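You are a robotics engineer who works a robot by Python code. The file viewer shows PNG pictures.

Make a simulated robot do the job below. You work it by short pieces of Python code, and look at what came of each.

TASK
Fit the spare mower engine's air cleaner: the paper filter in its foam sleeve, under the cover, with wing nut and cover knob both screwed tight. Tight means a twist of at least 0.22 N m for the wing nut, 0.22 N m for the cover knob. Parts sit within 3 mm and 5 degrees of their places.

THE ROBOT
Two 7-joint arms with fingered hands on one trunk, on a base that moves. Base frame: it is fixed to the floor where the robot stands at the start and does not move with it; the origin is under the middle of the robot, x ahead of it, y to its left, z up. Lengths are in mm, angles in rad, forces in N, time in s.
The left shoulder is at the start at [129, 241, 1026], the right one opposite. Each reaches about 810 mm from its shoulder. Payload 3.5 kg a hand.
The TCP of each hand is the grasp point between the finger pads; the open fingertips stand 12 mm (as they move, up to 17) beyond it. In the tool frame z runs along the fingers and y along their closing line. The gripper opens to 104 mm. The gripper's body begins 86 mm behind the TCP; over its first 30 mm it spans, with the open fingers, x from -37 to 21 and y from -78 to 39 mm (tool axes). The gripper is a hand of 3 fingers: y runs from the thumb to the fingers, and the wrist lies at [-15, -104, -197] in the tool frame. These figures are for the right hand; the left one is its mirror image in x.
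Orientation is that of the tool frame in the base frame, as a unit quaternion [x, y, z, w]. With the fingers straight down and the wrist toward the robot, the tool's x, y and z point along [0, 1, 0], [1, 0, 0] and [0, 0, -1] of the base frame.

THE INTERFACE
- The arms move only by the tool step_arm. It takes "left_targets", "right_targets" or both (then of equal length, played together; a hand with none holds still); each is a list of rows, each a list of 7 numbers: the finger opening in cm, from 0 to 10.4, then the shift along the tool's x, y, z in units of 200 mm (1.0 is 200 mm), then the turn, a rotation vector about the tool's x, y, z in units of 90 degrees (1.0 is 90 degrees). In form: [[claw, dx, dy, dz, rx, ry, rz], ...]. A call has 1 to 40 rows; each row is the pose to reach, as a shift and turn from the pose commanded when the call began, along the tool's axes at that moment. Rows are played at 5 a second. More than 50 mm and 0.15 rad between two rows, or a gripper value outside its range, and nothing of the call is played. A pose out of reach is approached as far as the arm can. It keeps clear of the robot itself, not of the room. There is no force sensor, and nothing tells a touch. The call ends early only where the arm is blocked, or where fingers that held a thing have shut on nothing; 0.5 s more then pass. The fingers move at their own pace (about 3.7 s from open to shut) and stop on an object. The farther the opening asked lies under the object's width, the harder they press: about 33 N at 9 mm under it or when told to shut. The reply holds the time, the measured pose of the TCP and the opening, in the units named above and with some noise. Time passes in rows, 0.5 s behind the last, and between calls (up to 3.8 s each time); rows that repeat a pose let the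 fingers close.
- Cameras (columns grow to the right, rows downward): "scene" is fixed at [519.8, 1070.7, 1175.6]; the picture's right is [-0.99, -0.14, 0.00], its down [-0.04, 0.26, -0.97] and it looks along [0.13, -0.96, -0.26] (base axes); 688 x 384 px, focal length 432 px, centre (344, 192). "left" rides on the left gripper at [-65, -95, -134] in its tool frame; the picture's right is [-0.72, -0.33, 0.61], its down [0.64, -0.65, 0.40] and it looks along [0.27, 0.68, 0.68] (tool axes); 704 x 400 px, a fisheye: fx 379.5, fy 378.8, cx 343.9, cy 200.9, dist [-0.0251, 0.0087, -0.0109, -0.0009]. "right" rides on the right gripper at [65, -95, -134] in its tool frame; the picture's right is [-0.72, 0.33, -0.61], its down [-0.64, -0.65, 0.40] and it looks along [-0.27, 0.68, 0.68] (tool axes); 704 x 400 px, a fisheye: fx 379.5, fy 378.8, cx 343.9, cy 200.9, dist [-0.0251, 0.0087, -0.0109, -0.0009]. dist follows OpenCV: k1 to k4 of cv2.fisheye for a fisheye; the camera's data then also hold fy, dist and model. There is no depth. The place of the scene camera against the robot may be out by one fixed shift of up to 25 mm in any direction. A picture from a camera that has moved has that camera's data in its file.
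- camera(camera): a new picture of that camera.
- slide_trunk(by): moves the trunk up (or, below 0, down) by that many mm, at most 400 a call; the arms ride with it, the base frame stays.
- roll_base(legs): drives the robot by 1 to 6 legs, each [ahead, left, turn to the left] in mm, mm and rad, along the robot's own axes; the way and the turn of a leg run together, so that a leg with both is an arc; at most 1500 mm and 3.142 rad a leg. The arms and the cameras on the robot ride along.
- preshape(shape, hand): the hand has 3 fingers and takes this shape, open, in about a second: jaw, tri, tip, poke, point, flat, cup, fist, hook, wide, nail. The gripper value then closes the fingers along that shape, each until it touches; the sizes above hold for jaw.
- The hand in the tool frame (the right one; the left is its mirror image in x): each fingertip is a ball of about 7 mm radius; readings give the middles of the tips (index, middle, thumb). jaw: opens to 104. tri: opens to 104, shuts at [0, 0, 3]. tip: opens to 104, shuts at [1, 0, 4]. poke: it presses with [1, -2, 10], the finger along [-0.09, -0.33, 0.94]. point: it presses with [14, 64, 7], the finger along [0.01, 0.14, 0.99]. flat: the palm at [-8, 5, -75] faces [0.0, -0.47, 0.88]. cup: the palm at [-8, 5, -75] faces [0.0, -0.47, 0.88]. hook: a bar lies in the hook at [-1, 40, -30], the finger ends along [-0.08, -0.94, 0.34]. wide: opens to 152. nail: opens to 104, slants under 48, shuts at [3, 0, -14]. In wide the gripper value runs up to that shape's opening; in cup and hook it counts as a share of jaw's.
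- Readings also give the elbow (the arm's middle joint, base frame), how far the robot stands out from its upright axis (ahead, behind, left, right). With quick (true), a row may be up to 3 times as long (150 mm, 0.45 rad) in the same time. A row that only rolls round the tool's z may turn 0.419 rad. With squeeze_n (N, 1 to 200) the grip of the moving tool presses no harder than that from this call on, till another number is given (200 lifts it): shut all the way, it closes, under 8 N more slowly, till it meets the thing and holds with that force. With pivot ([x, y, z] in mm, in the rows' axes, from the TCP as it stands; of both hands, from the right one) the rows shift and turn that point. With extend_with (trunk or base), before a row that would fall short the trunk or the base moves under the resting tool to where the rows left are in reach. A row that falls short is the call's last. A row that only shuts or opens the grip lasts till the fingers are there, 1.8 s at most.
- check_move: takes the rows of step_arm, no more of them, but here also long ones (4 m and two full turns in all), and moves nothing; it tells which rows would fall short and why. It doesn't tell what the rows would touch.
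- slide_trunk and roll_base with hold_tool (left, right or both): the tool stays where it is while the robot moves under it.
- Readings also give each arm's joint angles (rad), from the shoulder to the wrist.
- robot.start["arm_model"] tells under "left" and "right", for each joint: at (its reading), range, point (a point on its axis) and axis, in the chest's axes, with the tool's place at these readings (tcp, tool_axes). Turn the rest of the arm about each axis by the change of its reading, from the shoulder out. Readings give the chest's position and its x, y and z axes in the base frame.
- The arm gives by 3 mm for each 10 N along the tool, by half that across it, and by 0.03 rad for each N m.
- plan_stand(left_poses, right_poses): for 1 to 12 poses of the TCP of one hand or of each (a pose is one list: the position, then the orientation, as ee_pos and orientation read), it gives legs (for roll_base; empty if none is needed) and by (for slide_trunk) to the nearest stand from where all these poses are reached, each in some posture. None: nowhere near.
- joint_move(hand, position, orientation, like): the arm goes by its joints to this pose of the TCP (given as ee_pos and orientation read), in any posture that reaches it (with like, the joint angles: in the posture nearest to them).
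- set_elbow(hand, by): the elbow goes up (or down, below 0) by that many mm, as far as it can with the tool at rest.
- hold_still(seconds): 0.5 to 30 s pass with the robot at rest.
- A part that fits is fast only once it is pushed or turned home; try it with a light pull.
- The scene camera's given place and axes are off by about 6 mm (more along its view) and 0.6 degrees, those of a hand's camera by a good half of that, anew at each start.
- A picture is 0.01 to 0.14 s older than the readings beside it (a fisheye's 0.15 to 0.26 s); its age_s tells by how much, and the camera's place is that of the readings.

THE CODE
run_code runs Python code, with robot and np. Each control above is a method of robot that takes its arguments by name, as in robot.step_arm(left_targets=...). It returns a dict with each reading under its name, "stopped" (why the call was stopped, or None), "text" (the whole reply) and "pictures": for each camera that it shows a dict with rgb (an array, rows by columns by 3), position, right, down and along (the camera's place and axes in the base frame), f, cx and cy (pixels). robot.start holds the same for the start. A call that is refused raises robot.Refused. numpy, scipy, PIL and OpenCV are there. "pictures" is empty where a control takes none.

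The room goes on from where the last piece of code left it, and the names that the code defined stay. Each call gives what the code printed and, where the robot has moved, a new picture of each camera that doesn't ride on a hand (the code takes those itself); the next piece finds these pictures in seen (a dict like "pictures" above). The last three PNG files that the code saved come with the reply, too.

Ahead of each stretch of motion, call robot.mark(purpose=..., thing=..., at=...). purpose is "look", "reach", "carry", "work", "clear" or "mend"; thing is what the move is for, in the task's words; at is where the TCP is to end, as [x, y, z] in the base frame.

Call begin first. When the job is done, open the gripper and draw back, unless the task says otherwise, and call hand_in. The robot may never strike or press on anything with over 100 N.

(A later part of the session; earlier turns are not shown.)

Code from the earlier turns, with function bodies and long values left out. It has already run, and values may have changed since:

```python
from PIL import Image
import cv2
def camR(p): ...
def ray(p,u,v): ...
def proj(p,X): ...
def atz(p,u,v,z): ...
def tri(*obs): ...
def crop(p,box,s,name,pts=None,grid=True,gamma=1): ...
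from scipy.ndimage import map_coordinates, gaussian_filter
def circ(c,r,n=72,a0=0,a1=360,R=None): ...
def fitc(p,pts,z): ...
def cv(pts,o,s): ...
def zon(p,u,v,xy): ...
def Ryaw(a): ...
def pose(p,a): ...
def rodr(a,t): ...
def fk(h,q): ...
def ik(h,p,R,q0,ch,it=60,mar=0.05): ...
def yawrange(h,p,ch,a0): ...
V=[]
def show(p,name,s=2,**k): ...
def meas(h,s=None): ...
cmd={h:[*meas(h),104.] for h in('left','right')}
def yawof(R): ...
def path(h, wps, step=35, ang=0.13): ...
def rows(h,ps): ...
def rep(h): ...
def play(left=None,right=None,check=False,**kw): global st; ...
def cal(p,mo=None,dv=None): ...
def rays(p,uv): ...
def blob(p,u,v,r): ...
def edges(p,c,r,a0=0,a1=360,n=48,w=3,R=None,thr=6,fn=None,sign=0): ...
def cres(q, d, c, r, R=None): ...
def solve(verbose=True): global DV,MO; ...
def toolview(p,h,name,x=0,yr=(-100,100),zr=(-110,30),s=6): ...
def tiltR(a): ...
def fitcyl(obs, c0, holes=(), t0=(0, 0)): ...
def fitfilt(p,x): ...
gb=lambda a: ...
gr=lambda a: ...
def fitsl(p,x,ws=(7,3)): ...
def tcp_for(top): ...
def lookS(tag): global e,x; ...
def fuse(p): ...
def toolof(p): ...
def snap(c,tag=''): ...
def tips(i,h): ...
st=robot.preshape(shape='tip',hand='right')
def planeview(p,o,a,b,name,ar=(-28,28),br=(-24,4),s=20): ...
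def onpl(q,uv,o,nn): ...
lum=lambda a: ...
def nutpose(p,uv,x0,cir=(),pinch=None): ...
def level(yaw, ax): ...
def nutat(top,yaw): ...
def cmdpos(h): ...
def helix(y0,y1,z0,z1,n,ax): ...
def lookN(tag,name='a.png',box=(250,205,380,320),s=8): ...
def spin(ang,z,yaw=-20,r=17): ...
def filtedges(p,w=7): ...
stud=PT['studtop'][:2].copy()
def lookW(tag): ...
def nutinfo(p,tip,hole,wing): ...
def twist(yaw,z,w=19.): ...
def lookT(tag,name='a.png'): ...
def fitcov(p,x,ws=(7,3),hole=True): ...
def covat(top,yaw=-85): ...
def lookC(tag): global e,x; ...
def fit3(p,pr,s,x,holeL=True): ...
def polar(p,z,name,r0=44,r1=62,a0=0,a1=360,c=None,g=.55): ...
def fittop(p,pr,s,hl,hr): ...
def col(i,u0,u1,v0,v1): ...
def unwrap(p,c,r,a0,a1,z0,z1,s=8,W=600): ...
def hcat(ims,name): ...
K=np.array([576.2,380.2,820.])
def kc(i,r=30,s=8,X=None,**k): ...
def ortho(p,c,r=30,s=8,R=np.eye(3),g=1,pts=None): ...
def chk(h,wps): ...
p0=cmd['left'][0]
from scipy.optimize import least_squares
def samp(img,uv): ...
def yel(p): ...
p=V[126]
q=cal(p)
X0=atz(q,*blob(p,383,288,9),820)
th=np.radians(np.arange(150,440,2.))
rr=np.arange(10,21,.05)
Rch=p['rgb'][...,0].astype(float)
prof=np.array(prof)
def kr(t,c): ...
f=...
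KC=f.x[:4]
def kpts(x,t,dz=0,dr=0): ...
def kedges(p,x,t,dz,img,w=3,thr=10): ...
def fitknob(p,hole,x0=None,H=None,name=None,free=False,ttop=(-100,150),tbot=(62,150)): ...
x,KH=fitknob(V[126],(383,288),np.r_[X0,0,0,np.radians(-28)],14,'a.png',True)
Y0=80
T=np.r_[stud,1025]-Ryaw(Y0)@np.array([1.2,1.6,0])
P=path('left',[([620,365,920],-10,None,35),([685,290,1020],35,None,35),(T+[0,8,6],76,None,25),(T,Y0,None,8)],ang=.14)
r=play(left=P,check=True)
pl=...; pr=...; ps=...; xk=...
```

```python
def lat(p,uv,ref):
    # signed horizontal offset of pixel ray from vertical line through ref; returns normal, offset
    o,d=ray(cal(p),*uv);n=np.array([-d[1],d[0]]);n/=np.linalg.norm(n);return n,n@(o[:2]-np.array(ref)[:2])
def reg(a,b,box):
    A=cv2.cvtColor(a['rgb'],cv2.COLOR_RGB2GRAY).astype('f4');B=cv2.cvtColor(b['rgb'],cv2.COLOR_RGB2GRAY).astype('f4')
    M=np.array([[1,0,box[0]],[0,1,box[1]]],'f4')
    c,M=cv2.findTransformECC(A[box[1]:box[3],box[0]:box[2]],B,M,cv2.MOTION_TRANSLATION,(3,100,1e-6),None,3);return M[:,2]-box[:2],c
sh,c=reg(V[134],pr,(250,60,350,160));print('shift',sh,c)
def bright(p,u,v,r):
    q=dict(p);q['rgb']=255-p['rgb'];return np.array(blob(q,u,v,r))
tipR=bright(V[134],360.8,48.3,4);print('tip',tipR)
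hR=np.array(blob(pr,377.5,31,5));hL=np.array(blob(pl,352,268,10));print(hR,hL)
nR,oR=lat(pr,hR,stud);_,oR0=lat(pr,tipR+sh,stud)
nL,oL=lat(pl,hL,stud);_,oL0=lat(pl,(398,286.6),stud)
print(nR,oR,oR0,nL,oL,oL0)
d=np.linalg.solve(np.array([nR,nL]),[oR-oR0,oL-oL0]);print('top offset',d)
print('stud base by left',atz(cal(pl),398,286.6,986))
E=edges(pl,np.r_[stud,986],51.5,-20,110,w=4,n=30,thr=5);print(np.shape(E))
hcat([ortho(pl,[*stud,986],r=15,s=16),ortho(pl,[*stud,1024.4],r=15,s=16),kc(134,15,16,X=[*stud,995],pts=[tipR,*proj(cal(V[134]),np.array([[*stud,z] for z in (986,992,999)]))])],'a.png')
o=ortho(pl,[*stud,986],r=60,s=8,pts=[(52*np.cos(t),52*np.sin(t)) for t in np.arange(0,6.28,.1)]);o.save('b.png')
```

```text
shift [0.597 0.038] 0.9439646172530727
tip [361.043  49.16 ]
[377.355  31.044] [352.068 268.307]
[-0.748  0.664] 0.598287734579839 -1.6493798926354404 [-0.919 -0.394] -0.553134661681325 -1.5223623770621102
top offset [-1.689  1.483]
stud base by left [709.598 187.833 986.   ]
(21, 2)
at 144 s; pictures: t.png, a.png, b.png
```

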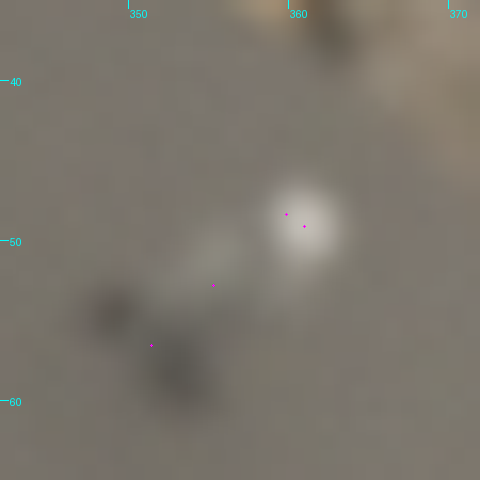

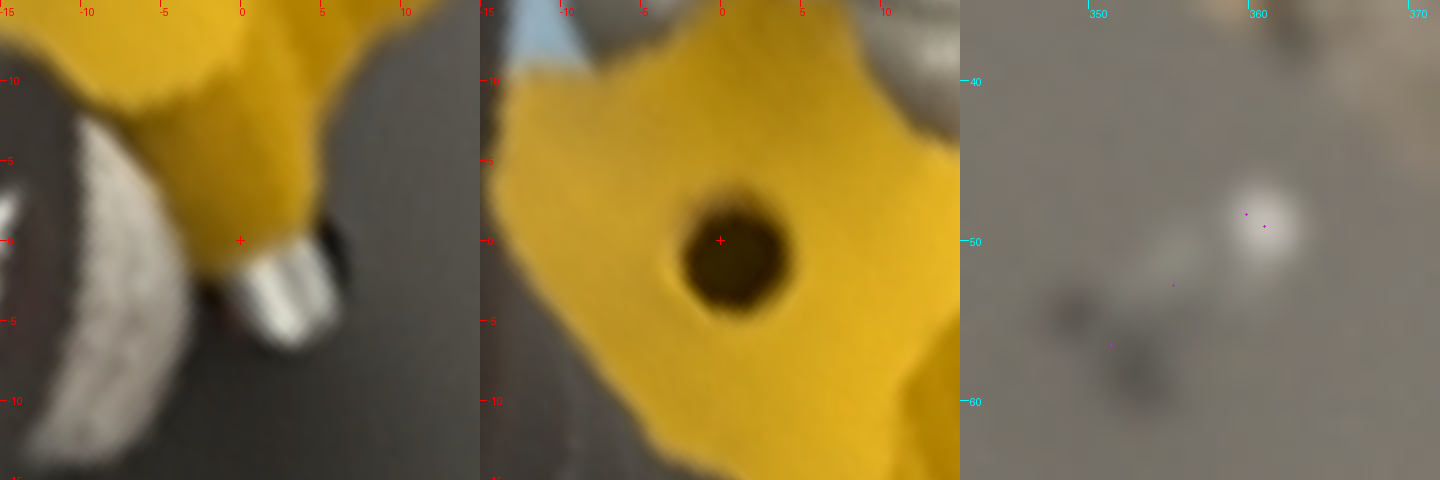

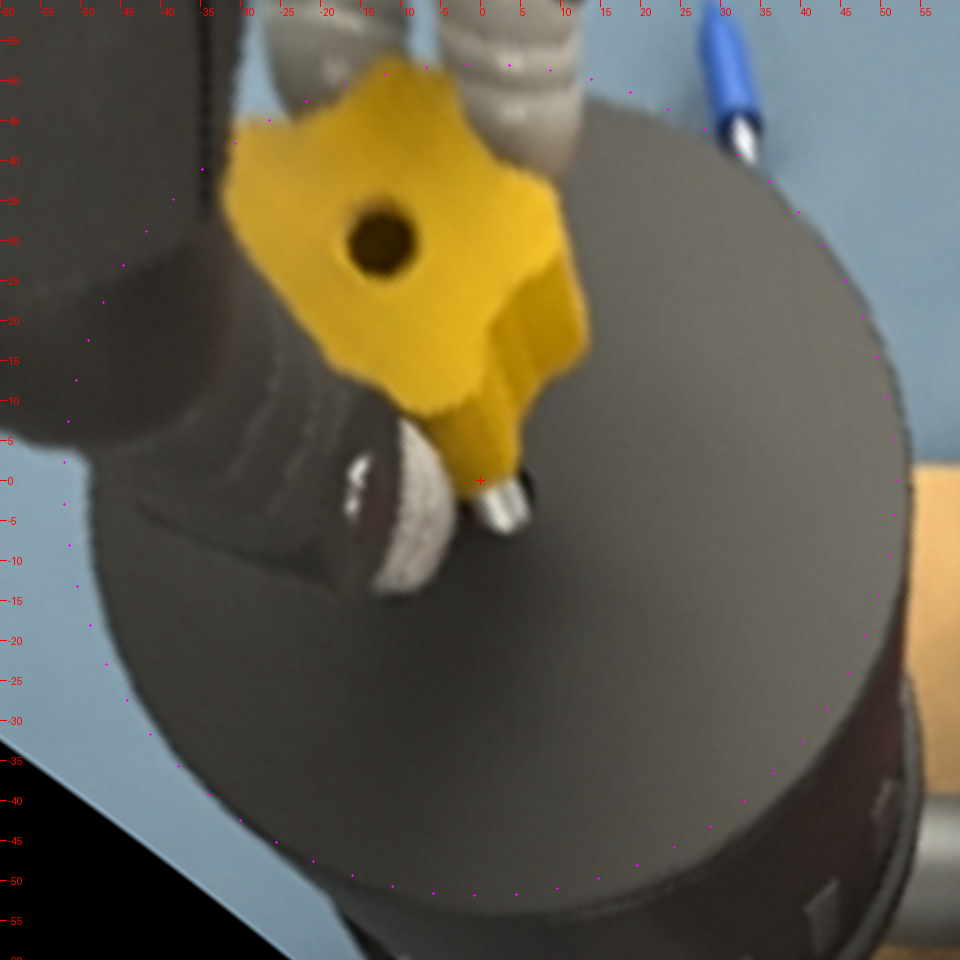

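```python
xx=xk.copy();xx[:2]=stud;uv=proj(cal(ps),kpts(xx,np.linspace(0,6.28,200),6));print('pred right edge',uv[:,0].max(),'stud',proj(cal(ps),np.array([[*stud,986],[*stud,999]])))
Y=yel(ps)[149:152,317:325].mean(0);print(Y)
p0=cmd['left'][0]+[1.5,-1.25,0]
play(left=path('left',[(p0+[0,0,-2.5],None,None),(p0+[0,0,-10],None,None,2.5)]))
pl=snap('left','knob on tip'); ps=snap('scene'); pr=snap('right')
xk,_=fitknob(pl,(351,268))
crop(pl,(280,190,480,370),6,'a.png')
hcat([kc(len(V)-2,25,14,X=[*stud,1000]),kc(len(V)-1,35,10,X=[*stud,1000])],'b.png')
def kz(pr,g):
    sh,c=reg(V[134],pr,(250,70,340,160));h=np.array(blob(pr,*g,4.5))-sh
    n,o=lat(V[134],h,stud);_,o0=lat(V[134],tipR,stud)
    oo,d=ray(cal(V[134]),*h);t=(stud-oo[:2])@d[:2]/(d[:2]@d[:2]);print('right cam: hole',h+sh,'lat',round(o-o0,2),'z',round(oo[2]+t*d[2],2),'sh',sh)
kz(V[137],(377.5,31));kz(pr,(372,38))
```

```text
pred right edge 320.3286059677418 stud [[312.697 165.604]
 [312.569 159.441]]
[ 85.    109.333 108.     81.333  39.333  13.      7.      6.667]
left t 145.6 pos [ 709.7  186.2 1014.9] yaw 80.0 err [ 0.396 -1.103 -0.1  ] rot err deg [0.124 0.104 0.016] w 28.3 stopped None
   tips [[-6.2, 21.8, 3.8], [11.1, 21.3, 3.7], [0.8, -20.0, 2.3]] q [1.672, -0.178, -1.765, 1.239, 1.431, -2.002, 2.775] elbow [604.6, 353.0, 1263.6] chest [291.6, 192.9, 1263.9]
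["left joints allow a turn about the tool's z of: [2.443, -0.349]"]
V 138 left knob on tip
V 139 scene 
V 140 right 
top [ 708.789  188.169 1017.824] tilt [0.081 2.897] lobe 78.5 H 12.66 rms 0.37 | tool top [ 1.098  1.707 -2.627] axis [ 0.049 -0.011  0.999] dyaw -1.7
right cam: hole [377.354  31.045] lat 2.01 z 1024.78 sh [ 0.306 -0.018]
right cam: hole [374.96   38.175] lat -1.42 z 1017.99 sh [0.079 0.071]
at 146 s; pictures: scene, a.png, t.png, b.png
```

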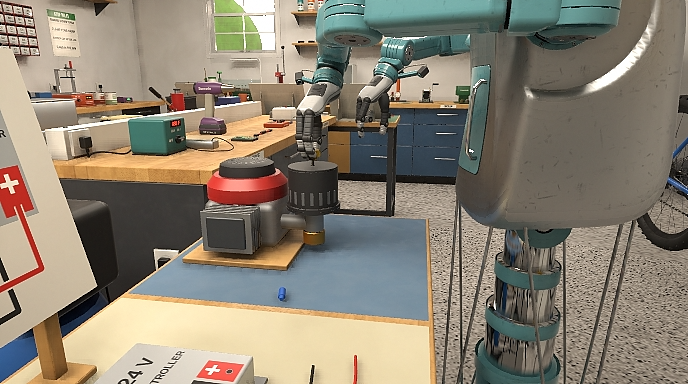

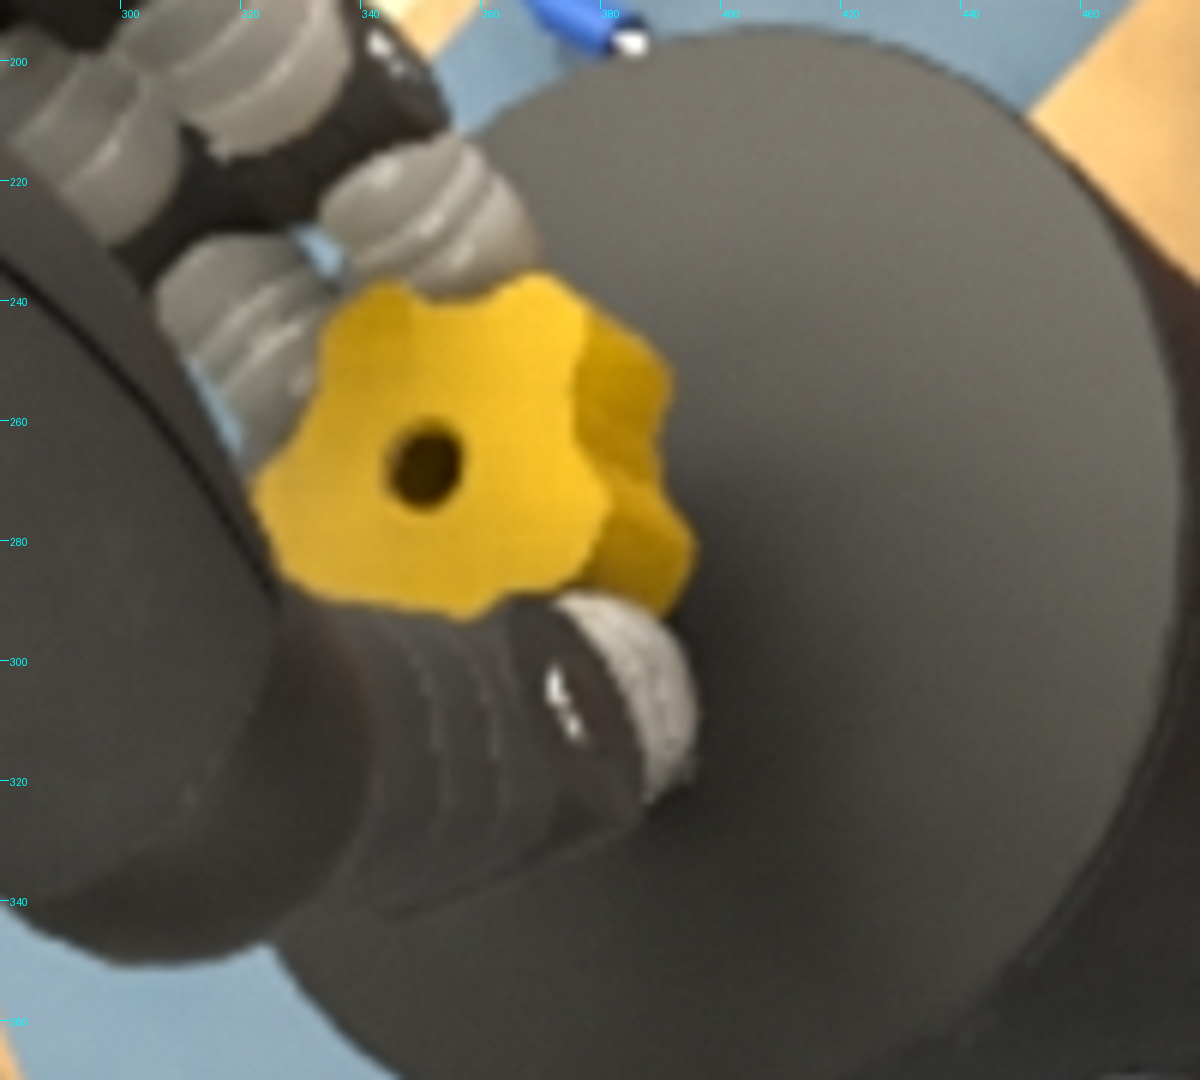

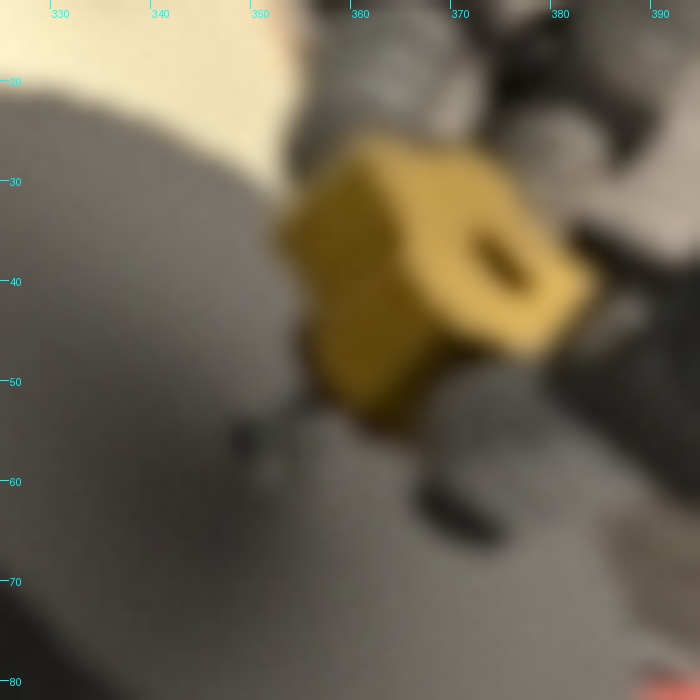

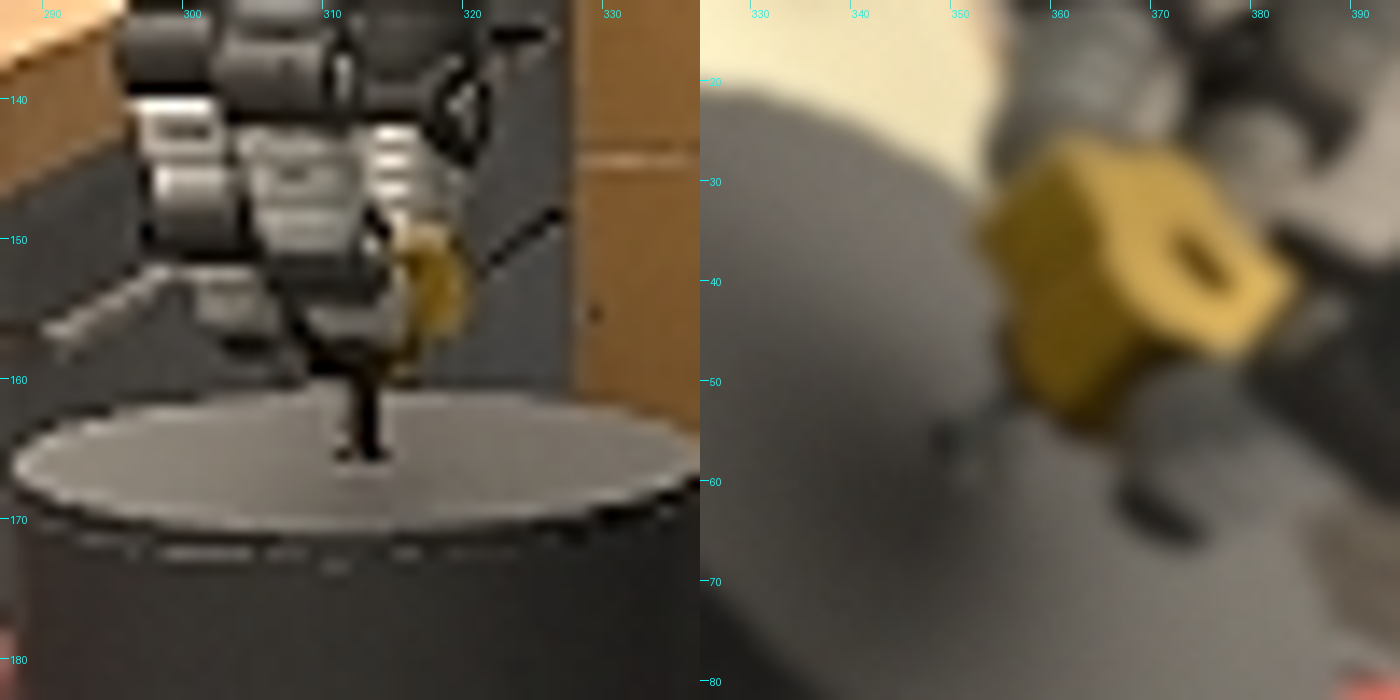

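```python
def covc(p,z=986,a0=-240,a1=10):
    # cover top centre in this left picture's frame from outline; angles relative to tool yaw
    q=cal(p);y=yawof(toolof(p)[1]);c=np.array(stud,float);a=p['rgb'].astype(float)
    for w in (6,2.5):
        P=[]
        for t in np.radians(y+np.r_[np.arange(-100,-5,2.5),np.arange(-255,-215,2.5)]):
            rr=np.arange(51.5-w,51.5+w,.05);X=np.c_[c[0]+rr*np.cos(t),c[1]+rr*np.sin(t),0*rr+z];uv=proj(q,X)
            if uv[:,1].max()>398: continue
            g=sum(np.abs(np.gradient(samp(a[...,k],uv))) for k in range(3));k=g.argmax();s=slice(max(0,k-16),k+17);r=(rr[s]*g[s]).sum()/g[s].sum();P.append(c+r*np.array([np.cos(t),np.sin(t)]))
        P=np.array(P);f=least_squares(lambda x:np.linalg.norm(P-x[:2],axis=1)-x[2],[*c,51.5],loss='soft_l1',f_scale=.15);c=f.x[:2]
    return f.x,np.median(np.abs(f.fun))
pl=snap('left','knob on tip'); ps=snap('scene'); pr=snap('right')
for p in (V[135],V[138],pl):
    x,_=fitknob(p,(351,268));c,e=covc(p);print(c,e,'top-cover',x[:2]-c[:2],'tool',toolof(p)[0][:2]-c[:2])
kz(pr,(375,38))
for s in (V[136],V[139],ps): print(yel(s)[149:157,317:324].max(0))
print('stud-cover in V135',atz(cal(V[135]),398,286.6,986)[:2]-covc(V[135])[0][:2])
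hcat([ortho(V[123],[*stud,986],r=15,s=16,g=.7),ortho(V[123],[*stud,998.9],r=15,s=16,g=.7)],'a.png');print(covc(V[123]))
```

```text
V 141 left knob on tip
V 142 scene 
V 143 right 
top [ 707.598  189.55  1024.44 ] tilt [-0.656  0.414] lobe 77.9 H 12.66 rms 0.47 | tool top [ 1.513  2.234 -1.139] axis [ 0.004 -0.015  1.   ] dyaw -1.8
[709.603 187.834  51.826] 0.1348172058807542 top-cover [-2.005  1.716] tool [-0.917 -0.75 ]
top [ 708.789  188.169 1017.824] tilt [0.081 2.897] lobe 78.5 H 12.66 rms 0.37 | tool top [ 1.098  1.707 -2.627] axis [ 0.049 -0.011  0.999] dyaw -1.7
[708.563 189.085  51.649] 0.12785832320425428 top-cover [ 0.226 -0.916] tool [ 1.015 -2.775]
top [ 708.687  188.425 1017.468] tilt [0.255 2.601] lobe 78.4 H 12.66 rms 0.38 | tool top [ 1.242  1.94  -2.27 ] axis [ 0.044 -0.007  0.999] dyaw -1.8
[708.553 189.131  51.665] 0.12234182982399489 top-cover [ 0.134 -0.706] tool [ 1.025 -2.82 ]
right cam: hole [374.962  38.171] lat -1.41 z 1017.99 sh [0.092 0.071]
[ 88. 111. 111.  84.  40.  13.   7.]
[83. 90. 74. 43. 18.  8.  8.]
[84. 90. 74. 42. 17.  8.  7.]
stud-cover in V135 [-0.005 -0.   ]
(array([708.546, 191.692,  53.478]), np.float64(0.11718584222482065))
at 146 s; pictures: a.png
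```

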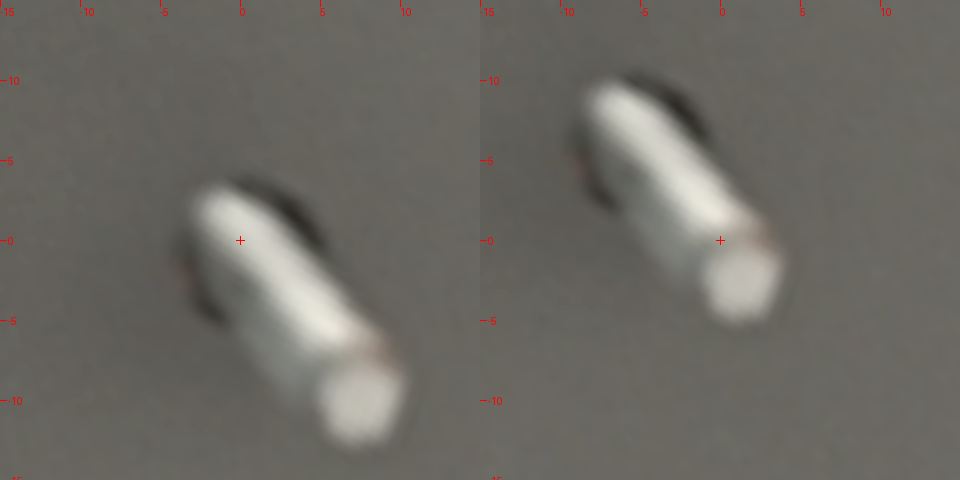

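```python
kax=np.array([0.046,-0.009,1.]);kb=np.array([1.2,1.85,-2.4])+20*kax
B=cmd['left'][0]+cmd['left'][1]@kb+[0.25,1.05,3.2]
R1=level(80,kax)
play(left=path('left',[(cmd['left'][0]+[0,0,2.5],None,None),(B-R1@kb,R1,None)]))
def lookK(tag,g=None,img=True):
    global pl,ps,pr,xk
    pl=snap('left',tag); ps=snap('scene'); pr=snap('right')
    xk,_=fitknob(pl,(351,268));c,e=covc(pl);bot=xk[:3]-20*tiltR(xk[3:5])[:,2]
    print('cover',c,round(e,2),'top-cover',xk[:2]-c[:2],'bottom-cover',bot[:2]-c[:2],'tool',toolof(pl)[0][:2]-c[:2])
    g=proj(cal(V[134]),np.array([[*stud,xk[2]]]))[0]+[1,1] if g is None else g
    try: kz(pr,g)
    except Exception as e: print(e)
    if img:
        a=kc(len(V)-2,25,9,X=[*stud,1000]);b=kc(len(V)-1,32,7,X=[*stud,1000]);crop(pl,(300,215,420,335),4,'t.png');hcat([Image.open('t.png').copy(),a,b],'t.png')
lookK('knob hover')
print(yel(ps)[147:157,317:324].max(0))
```

```text
left t 146.6 pos [ 708.8  189.1 1016.6] yaw 79.8 err [ 0.072  0.762 -1.663] rot err deg [ 0.078  0.142 -0.211] w 28.3 stopped None
   tips [[-6.2, 21.8, 3.8], [11.1, 22.5, 2.5], [0.8, -20.0, 2.3]] q [1.679, -0.166, -1.768, 1.297, 1.412, -1.998, 2.829] elbow [606.0, 356.8, 1261.3] chest [292.0, 192.8, 1263.8]
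["left joints allow a turn about the tool's z of: [2.443, -0.175]"]
V 144 left knob hover
V 145 scene 
V 146 right 
top [ 707.999  190.064 1017.944] tilt [-0.718 -0.98 ] lobe 78.6 H 12.66 rms 0.46 | tool top [ 1.226  2.014 -1.657] axis [ 0.026 -0.017  1.   ] dyaw -1.3
cover [709.072 190.922  51.716] 0.09 top-cover [-1.073 -0.858] bottom-cover [-0.731 -1.109] tool [-0.148 -3.059]
right cam: hole [373.993  37.263] lat -0.32 z 1017.79 sh [ 0.085 -0.154]
[103. 100.  81.  51.  22.   9.   7.]
at 147 s; pictures: scene, t.png
```

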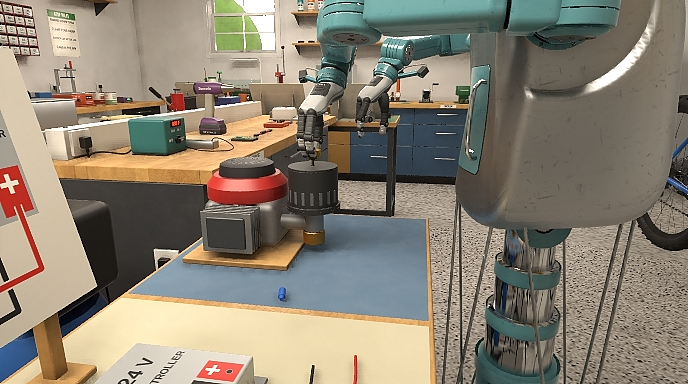

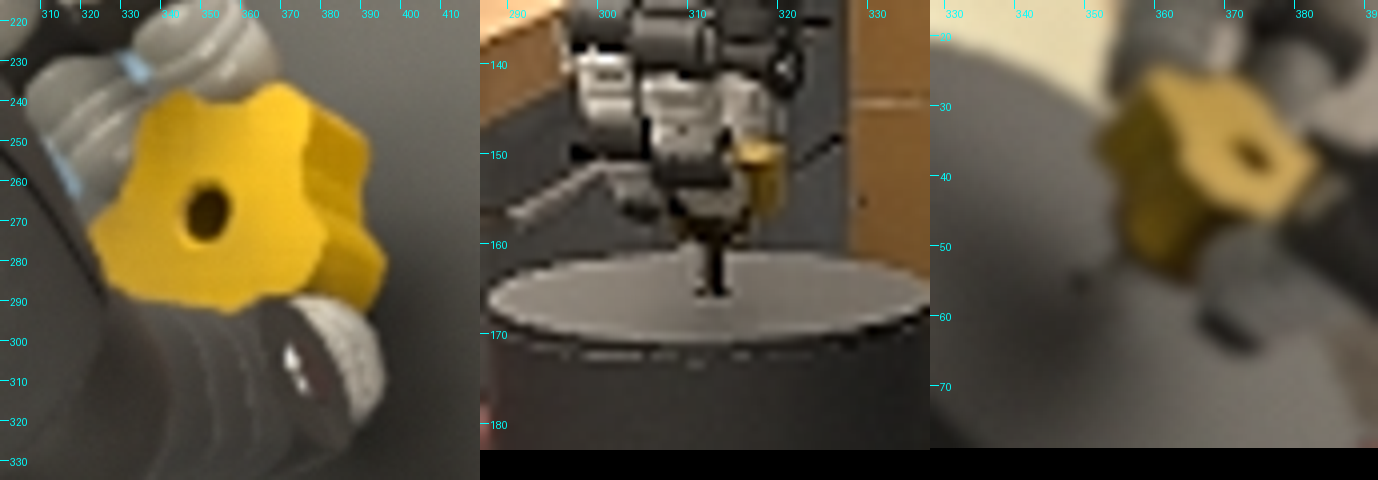

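```python
lookK('knob hover2',img=False);print(pl.get('age_s'),V[144].get('age_s'))
lookK('knob hover3',img=False)
def avg(c,n=10):
    p=snap(c,'avg');p=dict(p);p['rgb']=np.mean([robot.camera(camera=c)['pictures'][c]['rgb'].astype(float) for _ in range(n)],0).round().astype('u1');return p
sa=avg('scene');ra=avg('right')
crop(sa,(295,142,331,172),20,'a.png',gamma=.6)
xx=xk.copy();xx[:2]=stud+np.array([.748,-.664])*1.4;xx[2]=1017.8
crop(ra,(340,15,395,70),14,'b.png',gamma=.7,pts=np.r_[proj(cal(V[134]),kpts(xx,np.linspace(0,6.28,80),0)),proj(cal(V[134]),kpts(xx,np.linspace(0,6.28,80),KH)),proj(cal(V[134]),np.array([[*xx[:2],z] for z in range(986,1018,2)]))])
fitknob(pl,(351,268),name='c.png')
```

```text
V 147 left knob hover2
V 148 scene 
V 149 right 
top [ 708.079  189.728 1018.413] tilt [-0.775 -0.976] lobe 78.4 H 12.66 rms 0.41 | tool top [ 1.067  1.701 -2.122] axis [ 0.026 -0.018  0.999] dyaw -1.4
cover [709.071 190.87   51.72 ] 0.13 top-cover [-0.992 -1.143] bottom-cover [-0.651 -1.413] tool [-0.146 -3.007]
right cam: hole [373.991  37.266] lat -0.32 z 1017.8 sh [ 0.073 -0.146]
0.205 0.205
V 150 left knob hover3
V 151 scene 
V 152 right 
top [ 708.039  189.857 1018.222] tilt [-0.754 -1.163] lobe 78.2 H 12.66 rms 0.44 | tool top [ 1.137  1.82  -1.933] axis [ 0.023 -0.017  1.   ] dyaw -1.7
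cover [709.072 190.841  51.701] 0.13 top-cover [-1.033 -0.984] bottom-cover [-0.627 -1.247] tool [-0.147 -2.977]
right cam: hole [373.997  37.262] lat -0.32 z 1017.79 sh [ 0.085 -0.159]
V 153 scene avg
V 154 right avg
top [ 708.039  189.857 1018.222] tilt [-0.754 -1.163] lobe 78.2 H 12.66 rms 0.44 | tool top [ 1.137  1.82  -1.933] axis [ 0.023 -0.017  1.   ] dyaw -1.7
at 147 s; pictures: a.png, b.png, c.png
```

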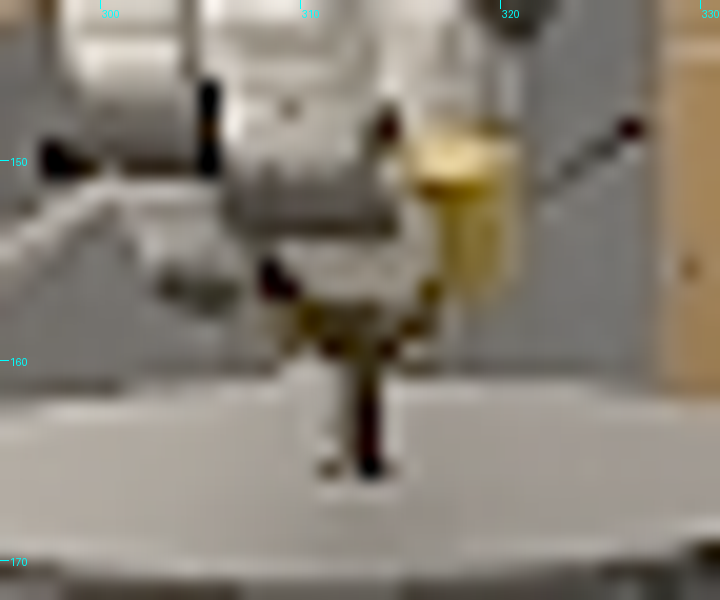

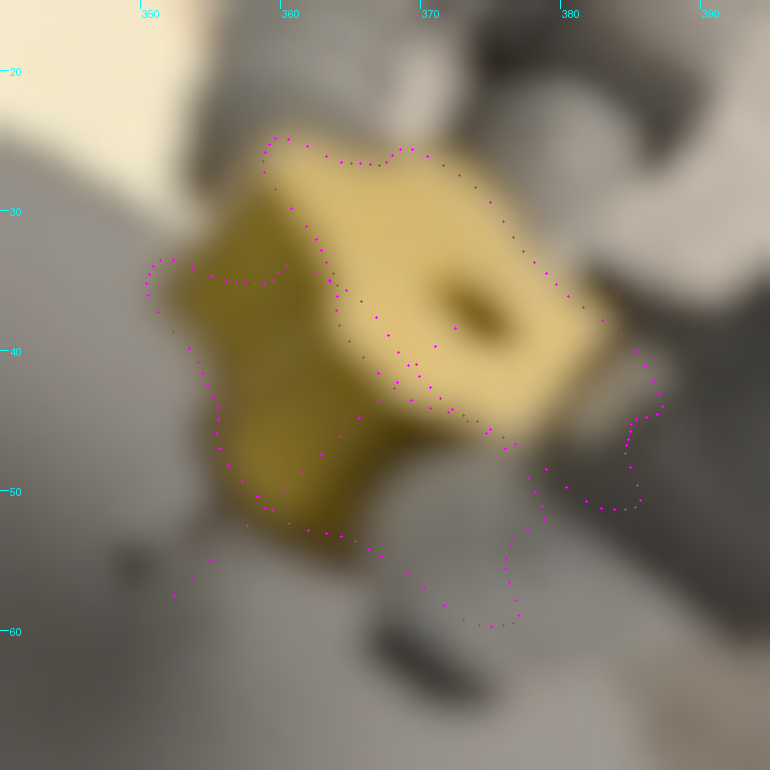

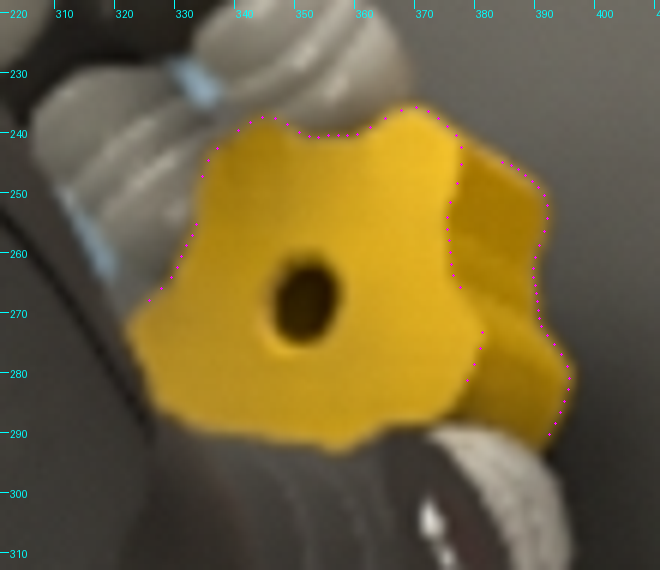

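```python
r=robot.camera(camera='left');print(r['text'][:600]);print(st['time_s'])
# real finger shifts in scene / right pictures
for a,b in ((136,142),(142,151),(136,151)):
    print('scene fingers',a,b,reg(V[a],V[b],(298,138 if a==136 else 142,316,152 if a==136 else 156)))
# luminance profile across knob right edge and hub/stud
for i,rowsK,rowsH in ((136,(149,152),(155,157)),(142,(152,155),(158,160)),(151,(152,155),(158,160))):
    L=V[i]['rgb'].astype(float)@[.299,.587,.114];print(i,L[rowsK[0]:rowsK[1],316:325].mean(0).round(),'| hub',L[rowsH[0]:rowsH[1],306:320].mean(0).round(),'| stud',L[162:165,309:317].mean(0).round(),'| hole',L[165,309:317].round())
for i in (135,141,150):
    p=V[i];c,e=covc(p);h=np.array(blob(p,351,268,10));n,o=lat(p,h,c);print(i,h,n,o)
hcat([ortho(V[i],[*covc(V[i])[0][:2],986],r=60,s=6,pts=[(51.7*np.cos(t),51.7*np.sin(t)) for t in np.arange(0,6.28,.1)]) for i in (135,150)],'a.png')
```

```text
taken
146.6
Traceback (most recent call last):
  File "code113", line 4, in <module>
    print('scene fingers',a,b,reg(V[a],V[b],(298,138 if a==136 else 142,316,152 if a==136 else 156)))
                              ~~~^^^^^^^^^^^^^^^^^^^^^^^^^^^^^^^^^^^^^^^^^^^^^^^^^^^^^^^^^^^^^^^^^^^
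  File "code108", line 7, in reg
    c,M=cv2.findTransformECC(A[box[1]:box[3],box[0]:box[2]],B,M,cv2.MOTION_TRANSLATION,(3,100,1e-6),None,3);return M[:,2]-box[:2],c
        ~~~~~~~~~~~~~~~~~~~~^^^^^^^^^^^^^^^^^^^^^^^^^^^^^^^^^^^^^^^^^^^^^^^^^^^^^^^^^^^^^^^^^^^^^^^^^^^^^^^
cv2.error: OpenCV(4.12.0) /io/opencv/modules/video/src/ecc.cpp:589: error: (-7:Iterations do not converge) The algorithm stopped before its convergence. The correlation is going to be minimized. Images may be uncorrelated or non-overlapped in function 'findTransformECC'
at 147 s; pictures: none, as the robot has not moved
```

```python
for i,rowsK,rowsH in ((136,(149,152),(155,157)),(142,(152,155),(158,160)),(151,(152,155),(158,160))):
    L=V[i]['rgb'].astype(float)@[.299,.587,.114];print(i,L[rowsK[0]:rowsK[1],316:325].mean(0).round(),'| hub',L[rowsH[0]:rowsH[1],306:320].mean(0).round(),'| stud',L[162:165,309:317].mean(0).round(),'| hole',L[165,309:317].round())
for i in (135,141,150):
    p=V[i];c,e=covc(p);h=np.array(blob(p,351,268,10));n,o=lat(p,h,c);print(i,h,n,o)
hcat([ortho(V[i],[*covc(V[i])[0][:2],986],r=60,s=6,pts=[(51.7*np.cos(t),51.7*np.sin(t)) for t in np.arange(0,6.28,.1)]) for i in (135,150)],'a.png')
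# does far background agree with the camera's orientation?
def bgcheck(a,b):
    A=cv2.cvtColor(a['rgb'],cv2.COLOR_RGB2GRAY);B=cv2.cvtColor(b['rgb'],cv2.COLOR_RGB2GRAY)
    m=np.zeros_like(A);m[5:110,20:200]=255
    p0=cv2.goodFeaturesToTrack(A,60,.02,6,mask=m);p1,s,_=cv2.calcOpticalFlowPyrLK(A,B,p0,None,winSize=(15,15),maxLevel=3)
    o=[]
    for u,v,k in zip(p0[:,0]+.5,p1[:,0]+.5,s[:,0]):
        if k:o.append(np.degrees(np.cross(ray(cal(a),*u)[1],ray(cal(b),*v)[1])))
    return np.median(o,0),np.median(np.abs(o-np.median(o,0)),0),len(o)
print(bgcheck(V[135],V[141]),bgcheck(V[141],V[150]))
show(V[150],'b.png')
```

```text
136 [116.  82. 104.  85. 116.  57.  56.  57.  55.] | hub [48. 64. 54. 47. 38. 28. 34. 28. 51. 58. 56. 69. 71. 66.] | stud [118. 122. 100. 142.  35. 116. 120. 115.] | hole [122. 103.  43. 164.  57.  50. 120. 114.]
142 [74. 79. 82. 97. 72. 59. 76. 73. 70.] | hub [51. 61. 60.  6.  5. 15. 20. 20. 24. 58. 51. 68. 62. 70.] | stud [115. 123. 103.  35.   2. 121. 114. 110.] | hole [116. 103.  34.  65.   0.  52. 114. 106.]
151 [80. 45. 64. 66. 81. 62. 72. 71. 70.] | hub [59. 65. 58. 32. 36. 11. 12. 21. 19. 44. 45. 71. 59. 64.] | stud [116. 125. 104.  34.   1. 123. 115. 111.] | hole [118. 106.  34.  63.   0.  52. 116. 108.]
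135 [352.068 268.307] [-0.919 -0.394] 0.9461688699097083
141 [351.008 267.834] [-0.916 -0.401] 0.0038828945095100076
150 [351.919 268.046] [-0.937 -0.349] 1.0732904578597062
(array([ 0.275,  0.043, -0.009]), array([0.017, 0.018, 0.035]), 44) (array([-0.214, -0.052, -0.328]), array([0.02 , 0.027, 0.034]), 47)
at 147 s; pictures: a.png, b.png
```

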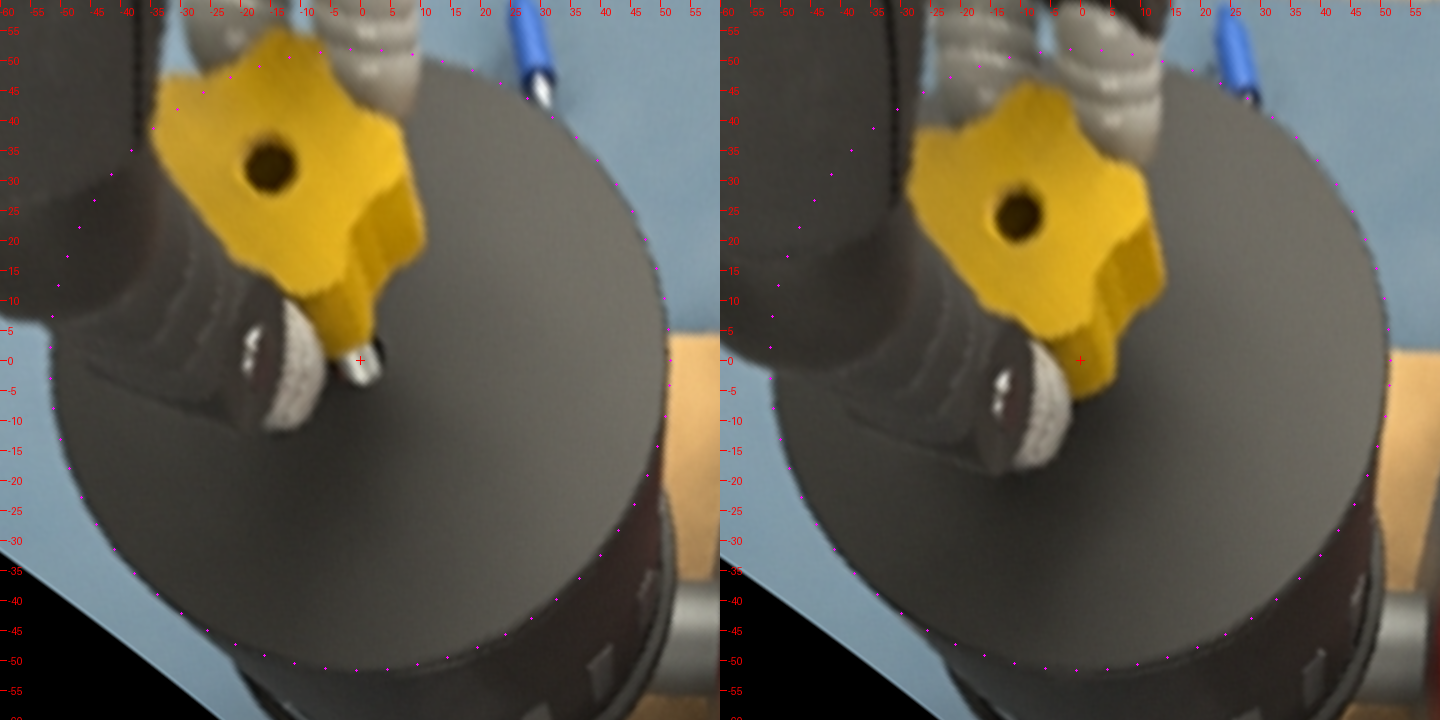

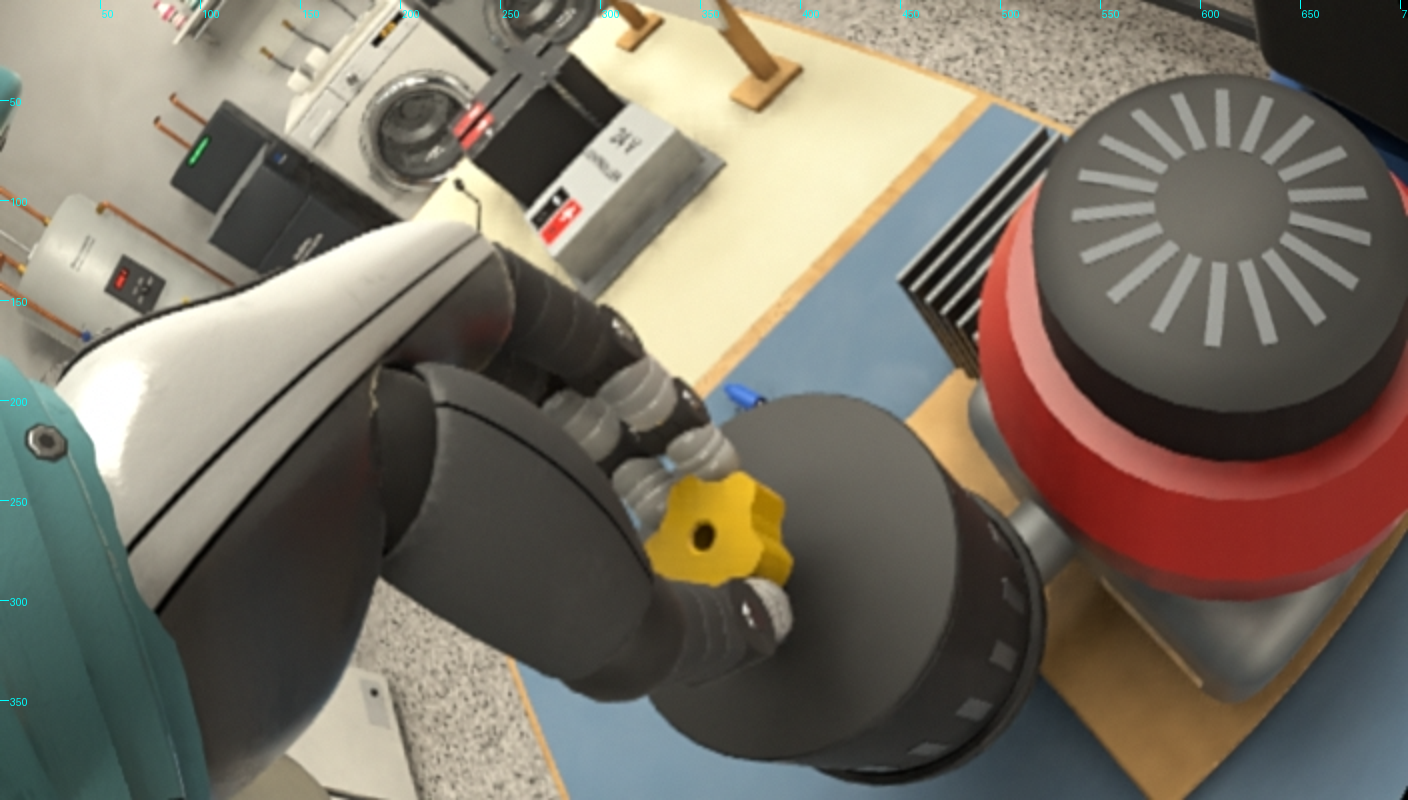

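```python
kax=np.array([0.025,-0.015,1.]);kb=np.array([1.15,1.85,-1.9])+19.5*kax
B=cmd['left'][0]+cmd['left'][1]@kb+[0.55,1.5,0]
R1=level(80,kax);p0=B-R1@kb
play(left=path('left',[(p0,R1,None),(p0+[0,0,-4],None,None,1.4)]))
lookK('knob in')
```

```text
left t 147.7 pos [ 708.2  188.2 1011.9] yaw 79.9 err [-1.424 -1.47  -2.331] rot err deg [-0.155  0.026 -0.1  ] w 27.6 stopped None
   tips [[-6.2, 21.8, 3.8], [11.5, 21.2, 3.1], [-1.3, -20.7, 3.4]] q [1.669, -0.169, -1.772, 1.274, 1.412, -1.998, 2.808] elbow [608.0, 353.9, 1259.2] chest [292.0, 192.7, 1263.8]
["left joints allow a turn about the tool's z of: [2.443, -0.349]"]
V 155 left knob in
V 156 scene 
V 157 right 
top [ 708.029  189.61  1013.586] tilt [0.594 0.722] lobe 81.1 H 12.66 rms 0.36 | tool top [ 0.684  1.302 -1.88 ] axis [ 0.04  -0.003  0.999] dyaw 1.1
cover [708.152 188.623  51.282] 0.12 top-cover [-0.123  0.987] bottom-cover [-0.375  1.194] tool [ 0.375 -0.403]
right cam: hole [372.211  38.949] lat -0.31 z 1015.24 sh [ 0.082 -0.134]
at 148 s; pictures: scene, t.png
```

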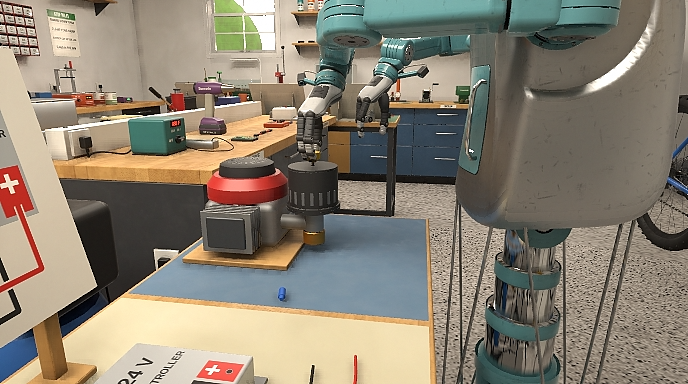

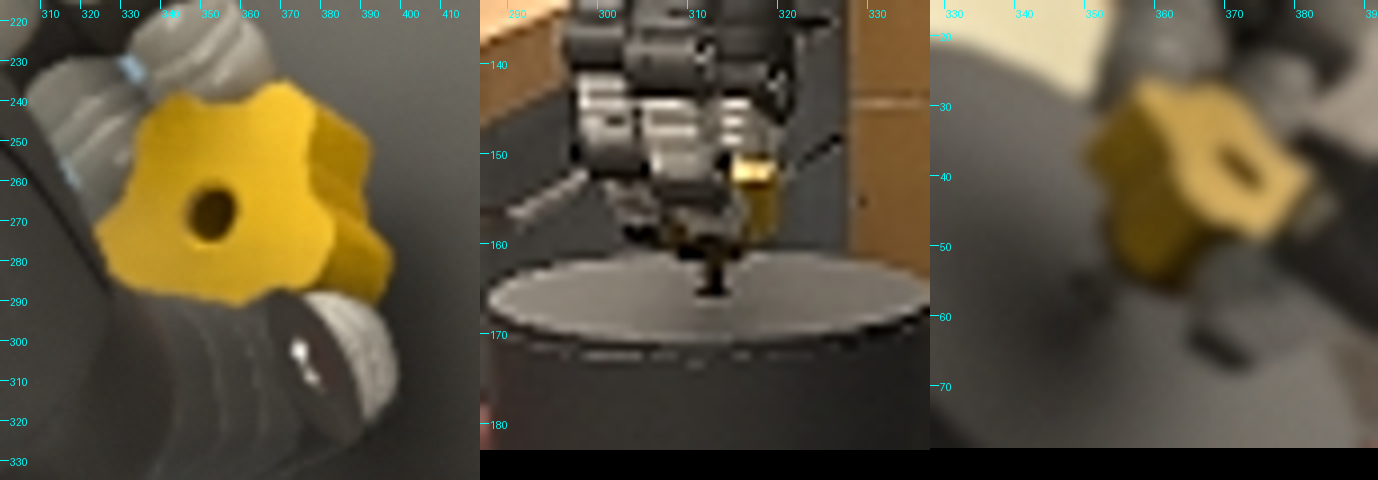

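```python
C=np.array([708.8,190.8]);ko=np.array([1.2,1.7,0])
def kp(y,z,c=None): return np.r_[C if c is None else c,z]-Ryaw(y)@ko
print(cmd['left'][0])
robot.mark(purpose='work',thing='cover knob',at=[float(x) for x in kp(50,1008)])
play(left=path('left',[(kp(50,1008.5),50,None)],ang=.14))
lookK('knob down')
```

```text
[ 709.624  189.67  1014.231]
left t 149.0 pos [ 707.   187.9 1009.8] yaw 49.8 err [-1.627 -0.826  1.3  ] rot err deg [ 0.401  0.098 -0.24 ] w 28.0 stopped None
   tips [[-6.2, 21.8, 3.8], [11.5, 21.2, 3.1], [-1.3, -20.7, 3.4]] q [1.662, -0.044, -1.752, 1.574, 1.176, -1.906, 2.452] elbow [614.2, 393.9, 1255.8] chest [292.5, 190.8, 1261.8]
["left joints allow a turn about the tool's z of: [1.92, -0.873]"]
V 158 left knob down
V 159 scene 
V 160 right 
top [ 706.826  188.277 1012.85 ] tilt [-0.617  0.473] lobe 50.4 H 12.66 rms 0.4 | tool top [ 1.018  0.274 -3.152] axis [-0.006 -0.017  1.   ] dyaw 0.5
cover [706.865 190.481  51.994] 0.18 top-cover [-0.039 -2.204] bottom-cover [-0.204 -2.42 ] tool [ 0.558 -3.051]
right cam: hole [365.31   44.395] lat 0.79 z 1006.05 sh [0.292 0.164]
at 149 s; pictures: scene, t.png
```

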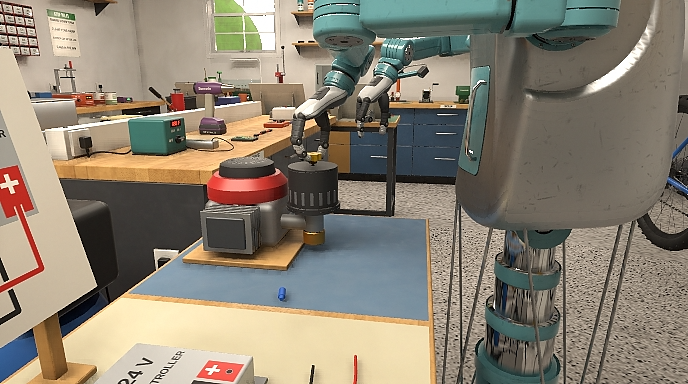

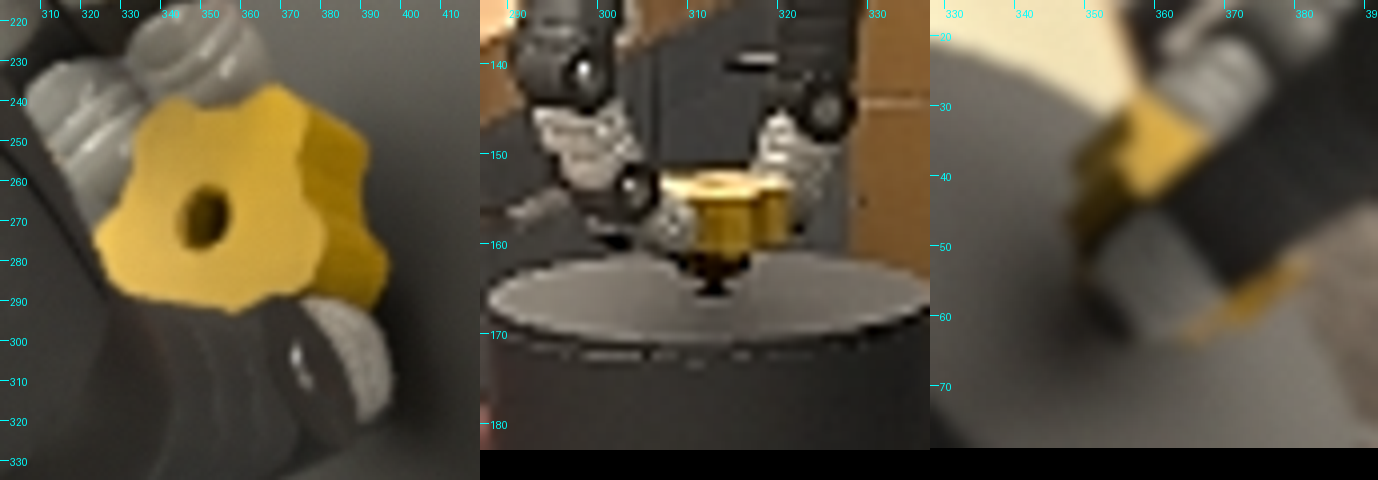

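```python
def arc(y0,y1,z0,z1,w,ang=.33,ease=True):
    d=np.radians(abs(y1-y0));n=max(1,int(np.ceil(d/ang+(1 if ease else 0))))
    s=np.ones(n)
    if ease and n>2: s[0]=s[-1]=.5
    s=np.cumsum(s)/s.sum()
    return [(kp(y0+(y1-y0)*t,z0+(z1-z0)*t),Ryaw(y0+(y1-y0)*t),w) for t in s]
def go(P,**k):
    try: return play(left=P,**k)
    except robot.Refused as e:
        print('refused',e);return play(left=P,quick=True,**k)
def kh():
    c,e=covc(pl);o,d=ray(cal(pl),*proj(cal(pl),xk[None,:3])[0]);t=(c[:2]-o[:2])@d[:2]/(d[:2]@d[:2]);print('on-axis top z',round(o[2]+t*d[2],2))
kh()
P=arc(50,-208,1008.5,1008.2,18,ang=.28)
r=play(left=P,check=True)
if 'every row' in r['text']:
    robot.mark(purpose='work',thing='cover knob',at=[float(x) for x in P[-1][0]])
    go(P);lookK('knob s1');kh()
```

```text
on-axis top z 1010.36
18 rows: every row is in reach
left fingertips at the last pose, as now bent (base frame): [[695.0, 205.0, 1003.0], [687.0, 190.0, 1004.0], [730.0, 181.0, 1004.0]]
left t 153.0 pos [ 711.1  191.6 1008.1] yaw 151.8 err [ 0.236  0.539 -0.1  ] rot err deg [-0.275  0.236 -0.151] w 28.0 stopped None
   tips [[-6.5, 22.0, 3.5], [10.0, 22.9, 3.1], [1.9, -19.0, 3.0]] q [1.623, -0.312, -1.843, 0.532, 2.011, -2.019, -2.77] elbow [591.7, 315.0, 1241.3] chest [293.7, 192.6, 1261.6]
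["left joints allow a turn about the tool's z of: [0.349, -2.269]"]
V 161 left knob s1
V 162 scene 
V 163 right 
top [ 707.692  190.565 1011.045] tilt [-0.7   -0.432] lobe 149.4 H 12.66 rms 0.55 | tool top [ 1.597  2.428 -3.217] axis [ 0.003 -0.014  1.   ] dyaw -2.4
cover [707.865 191.266  51.846] 0.12 top-cover [-0.173 -0.7  ] bottom-cover [-0.022 -0.945] tool [ 2.709 -0.447]
right cam: hole [368.002  42.561] lat 0.19 z 1009.19 sh [ 0.403 -0.083]
on-axis top z 1011.31
at 153 s; pictures: scene, t.png
```

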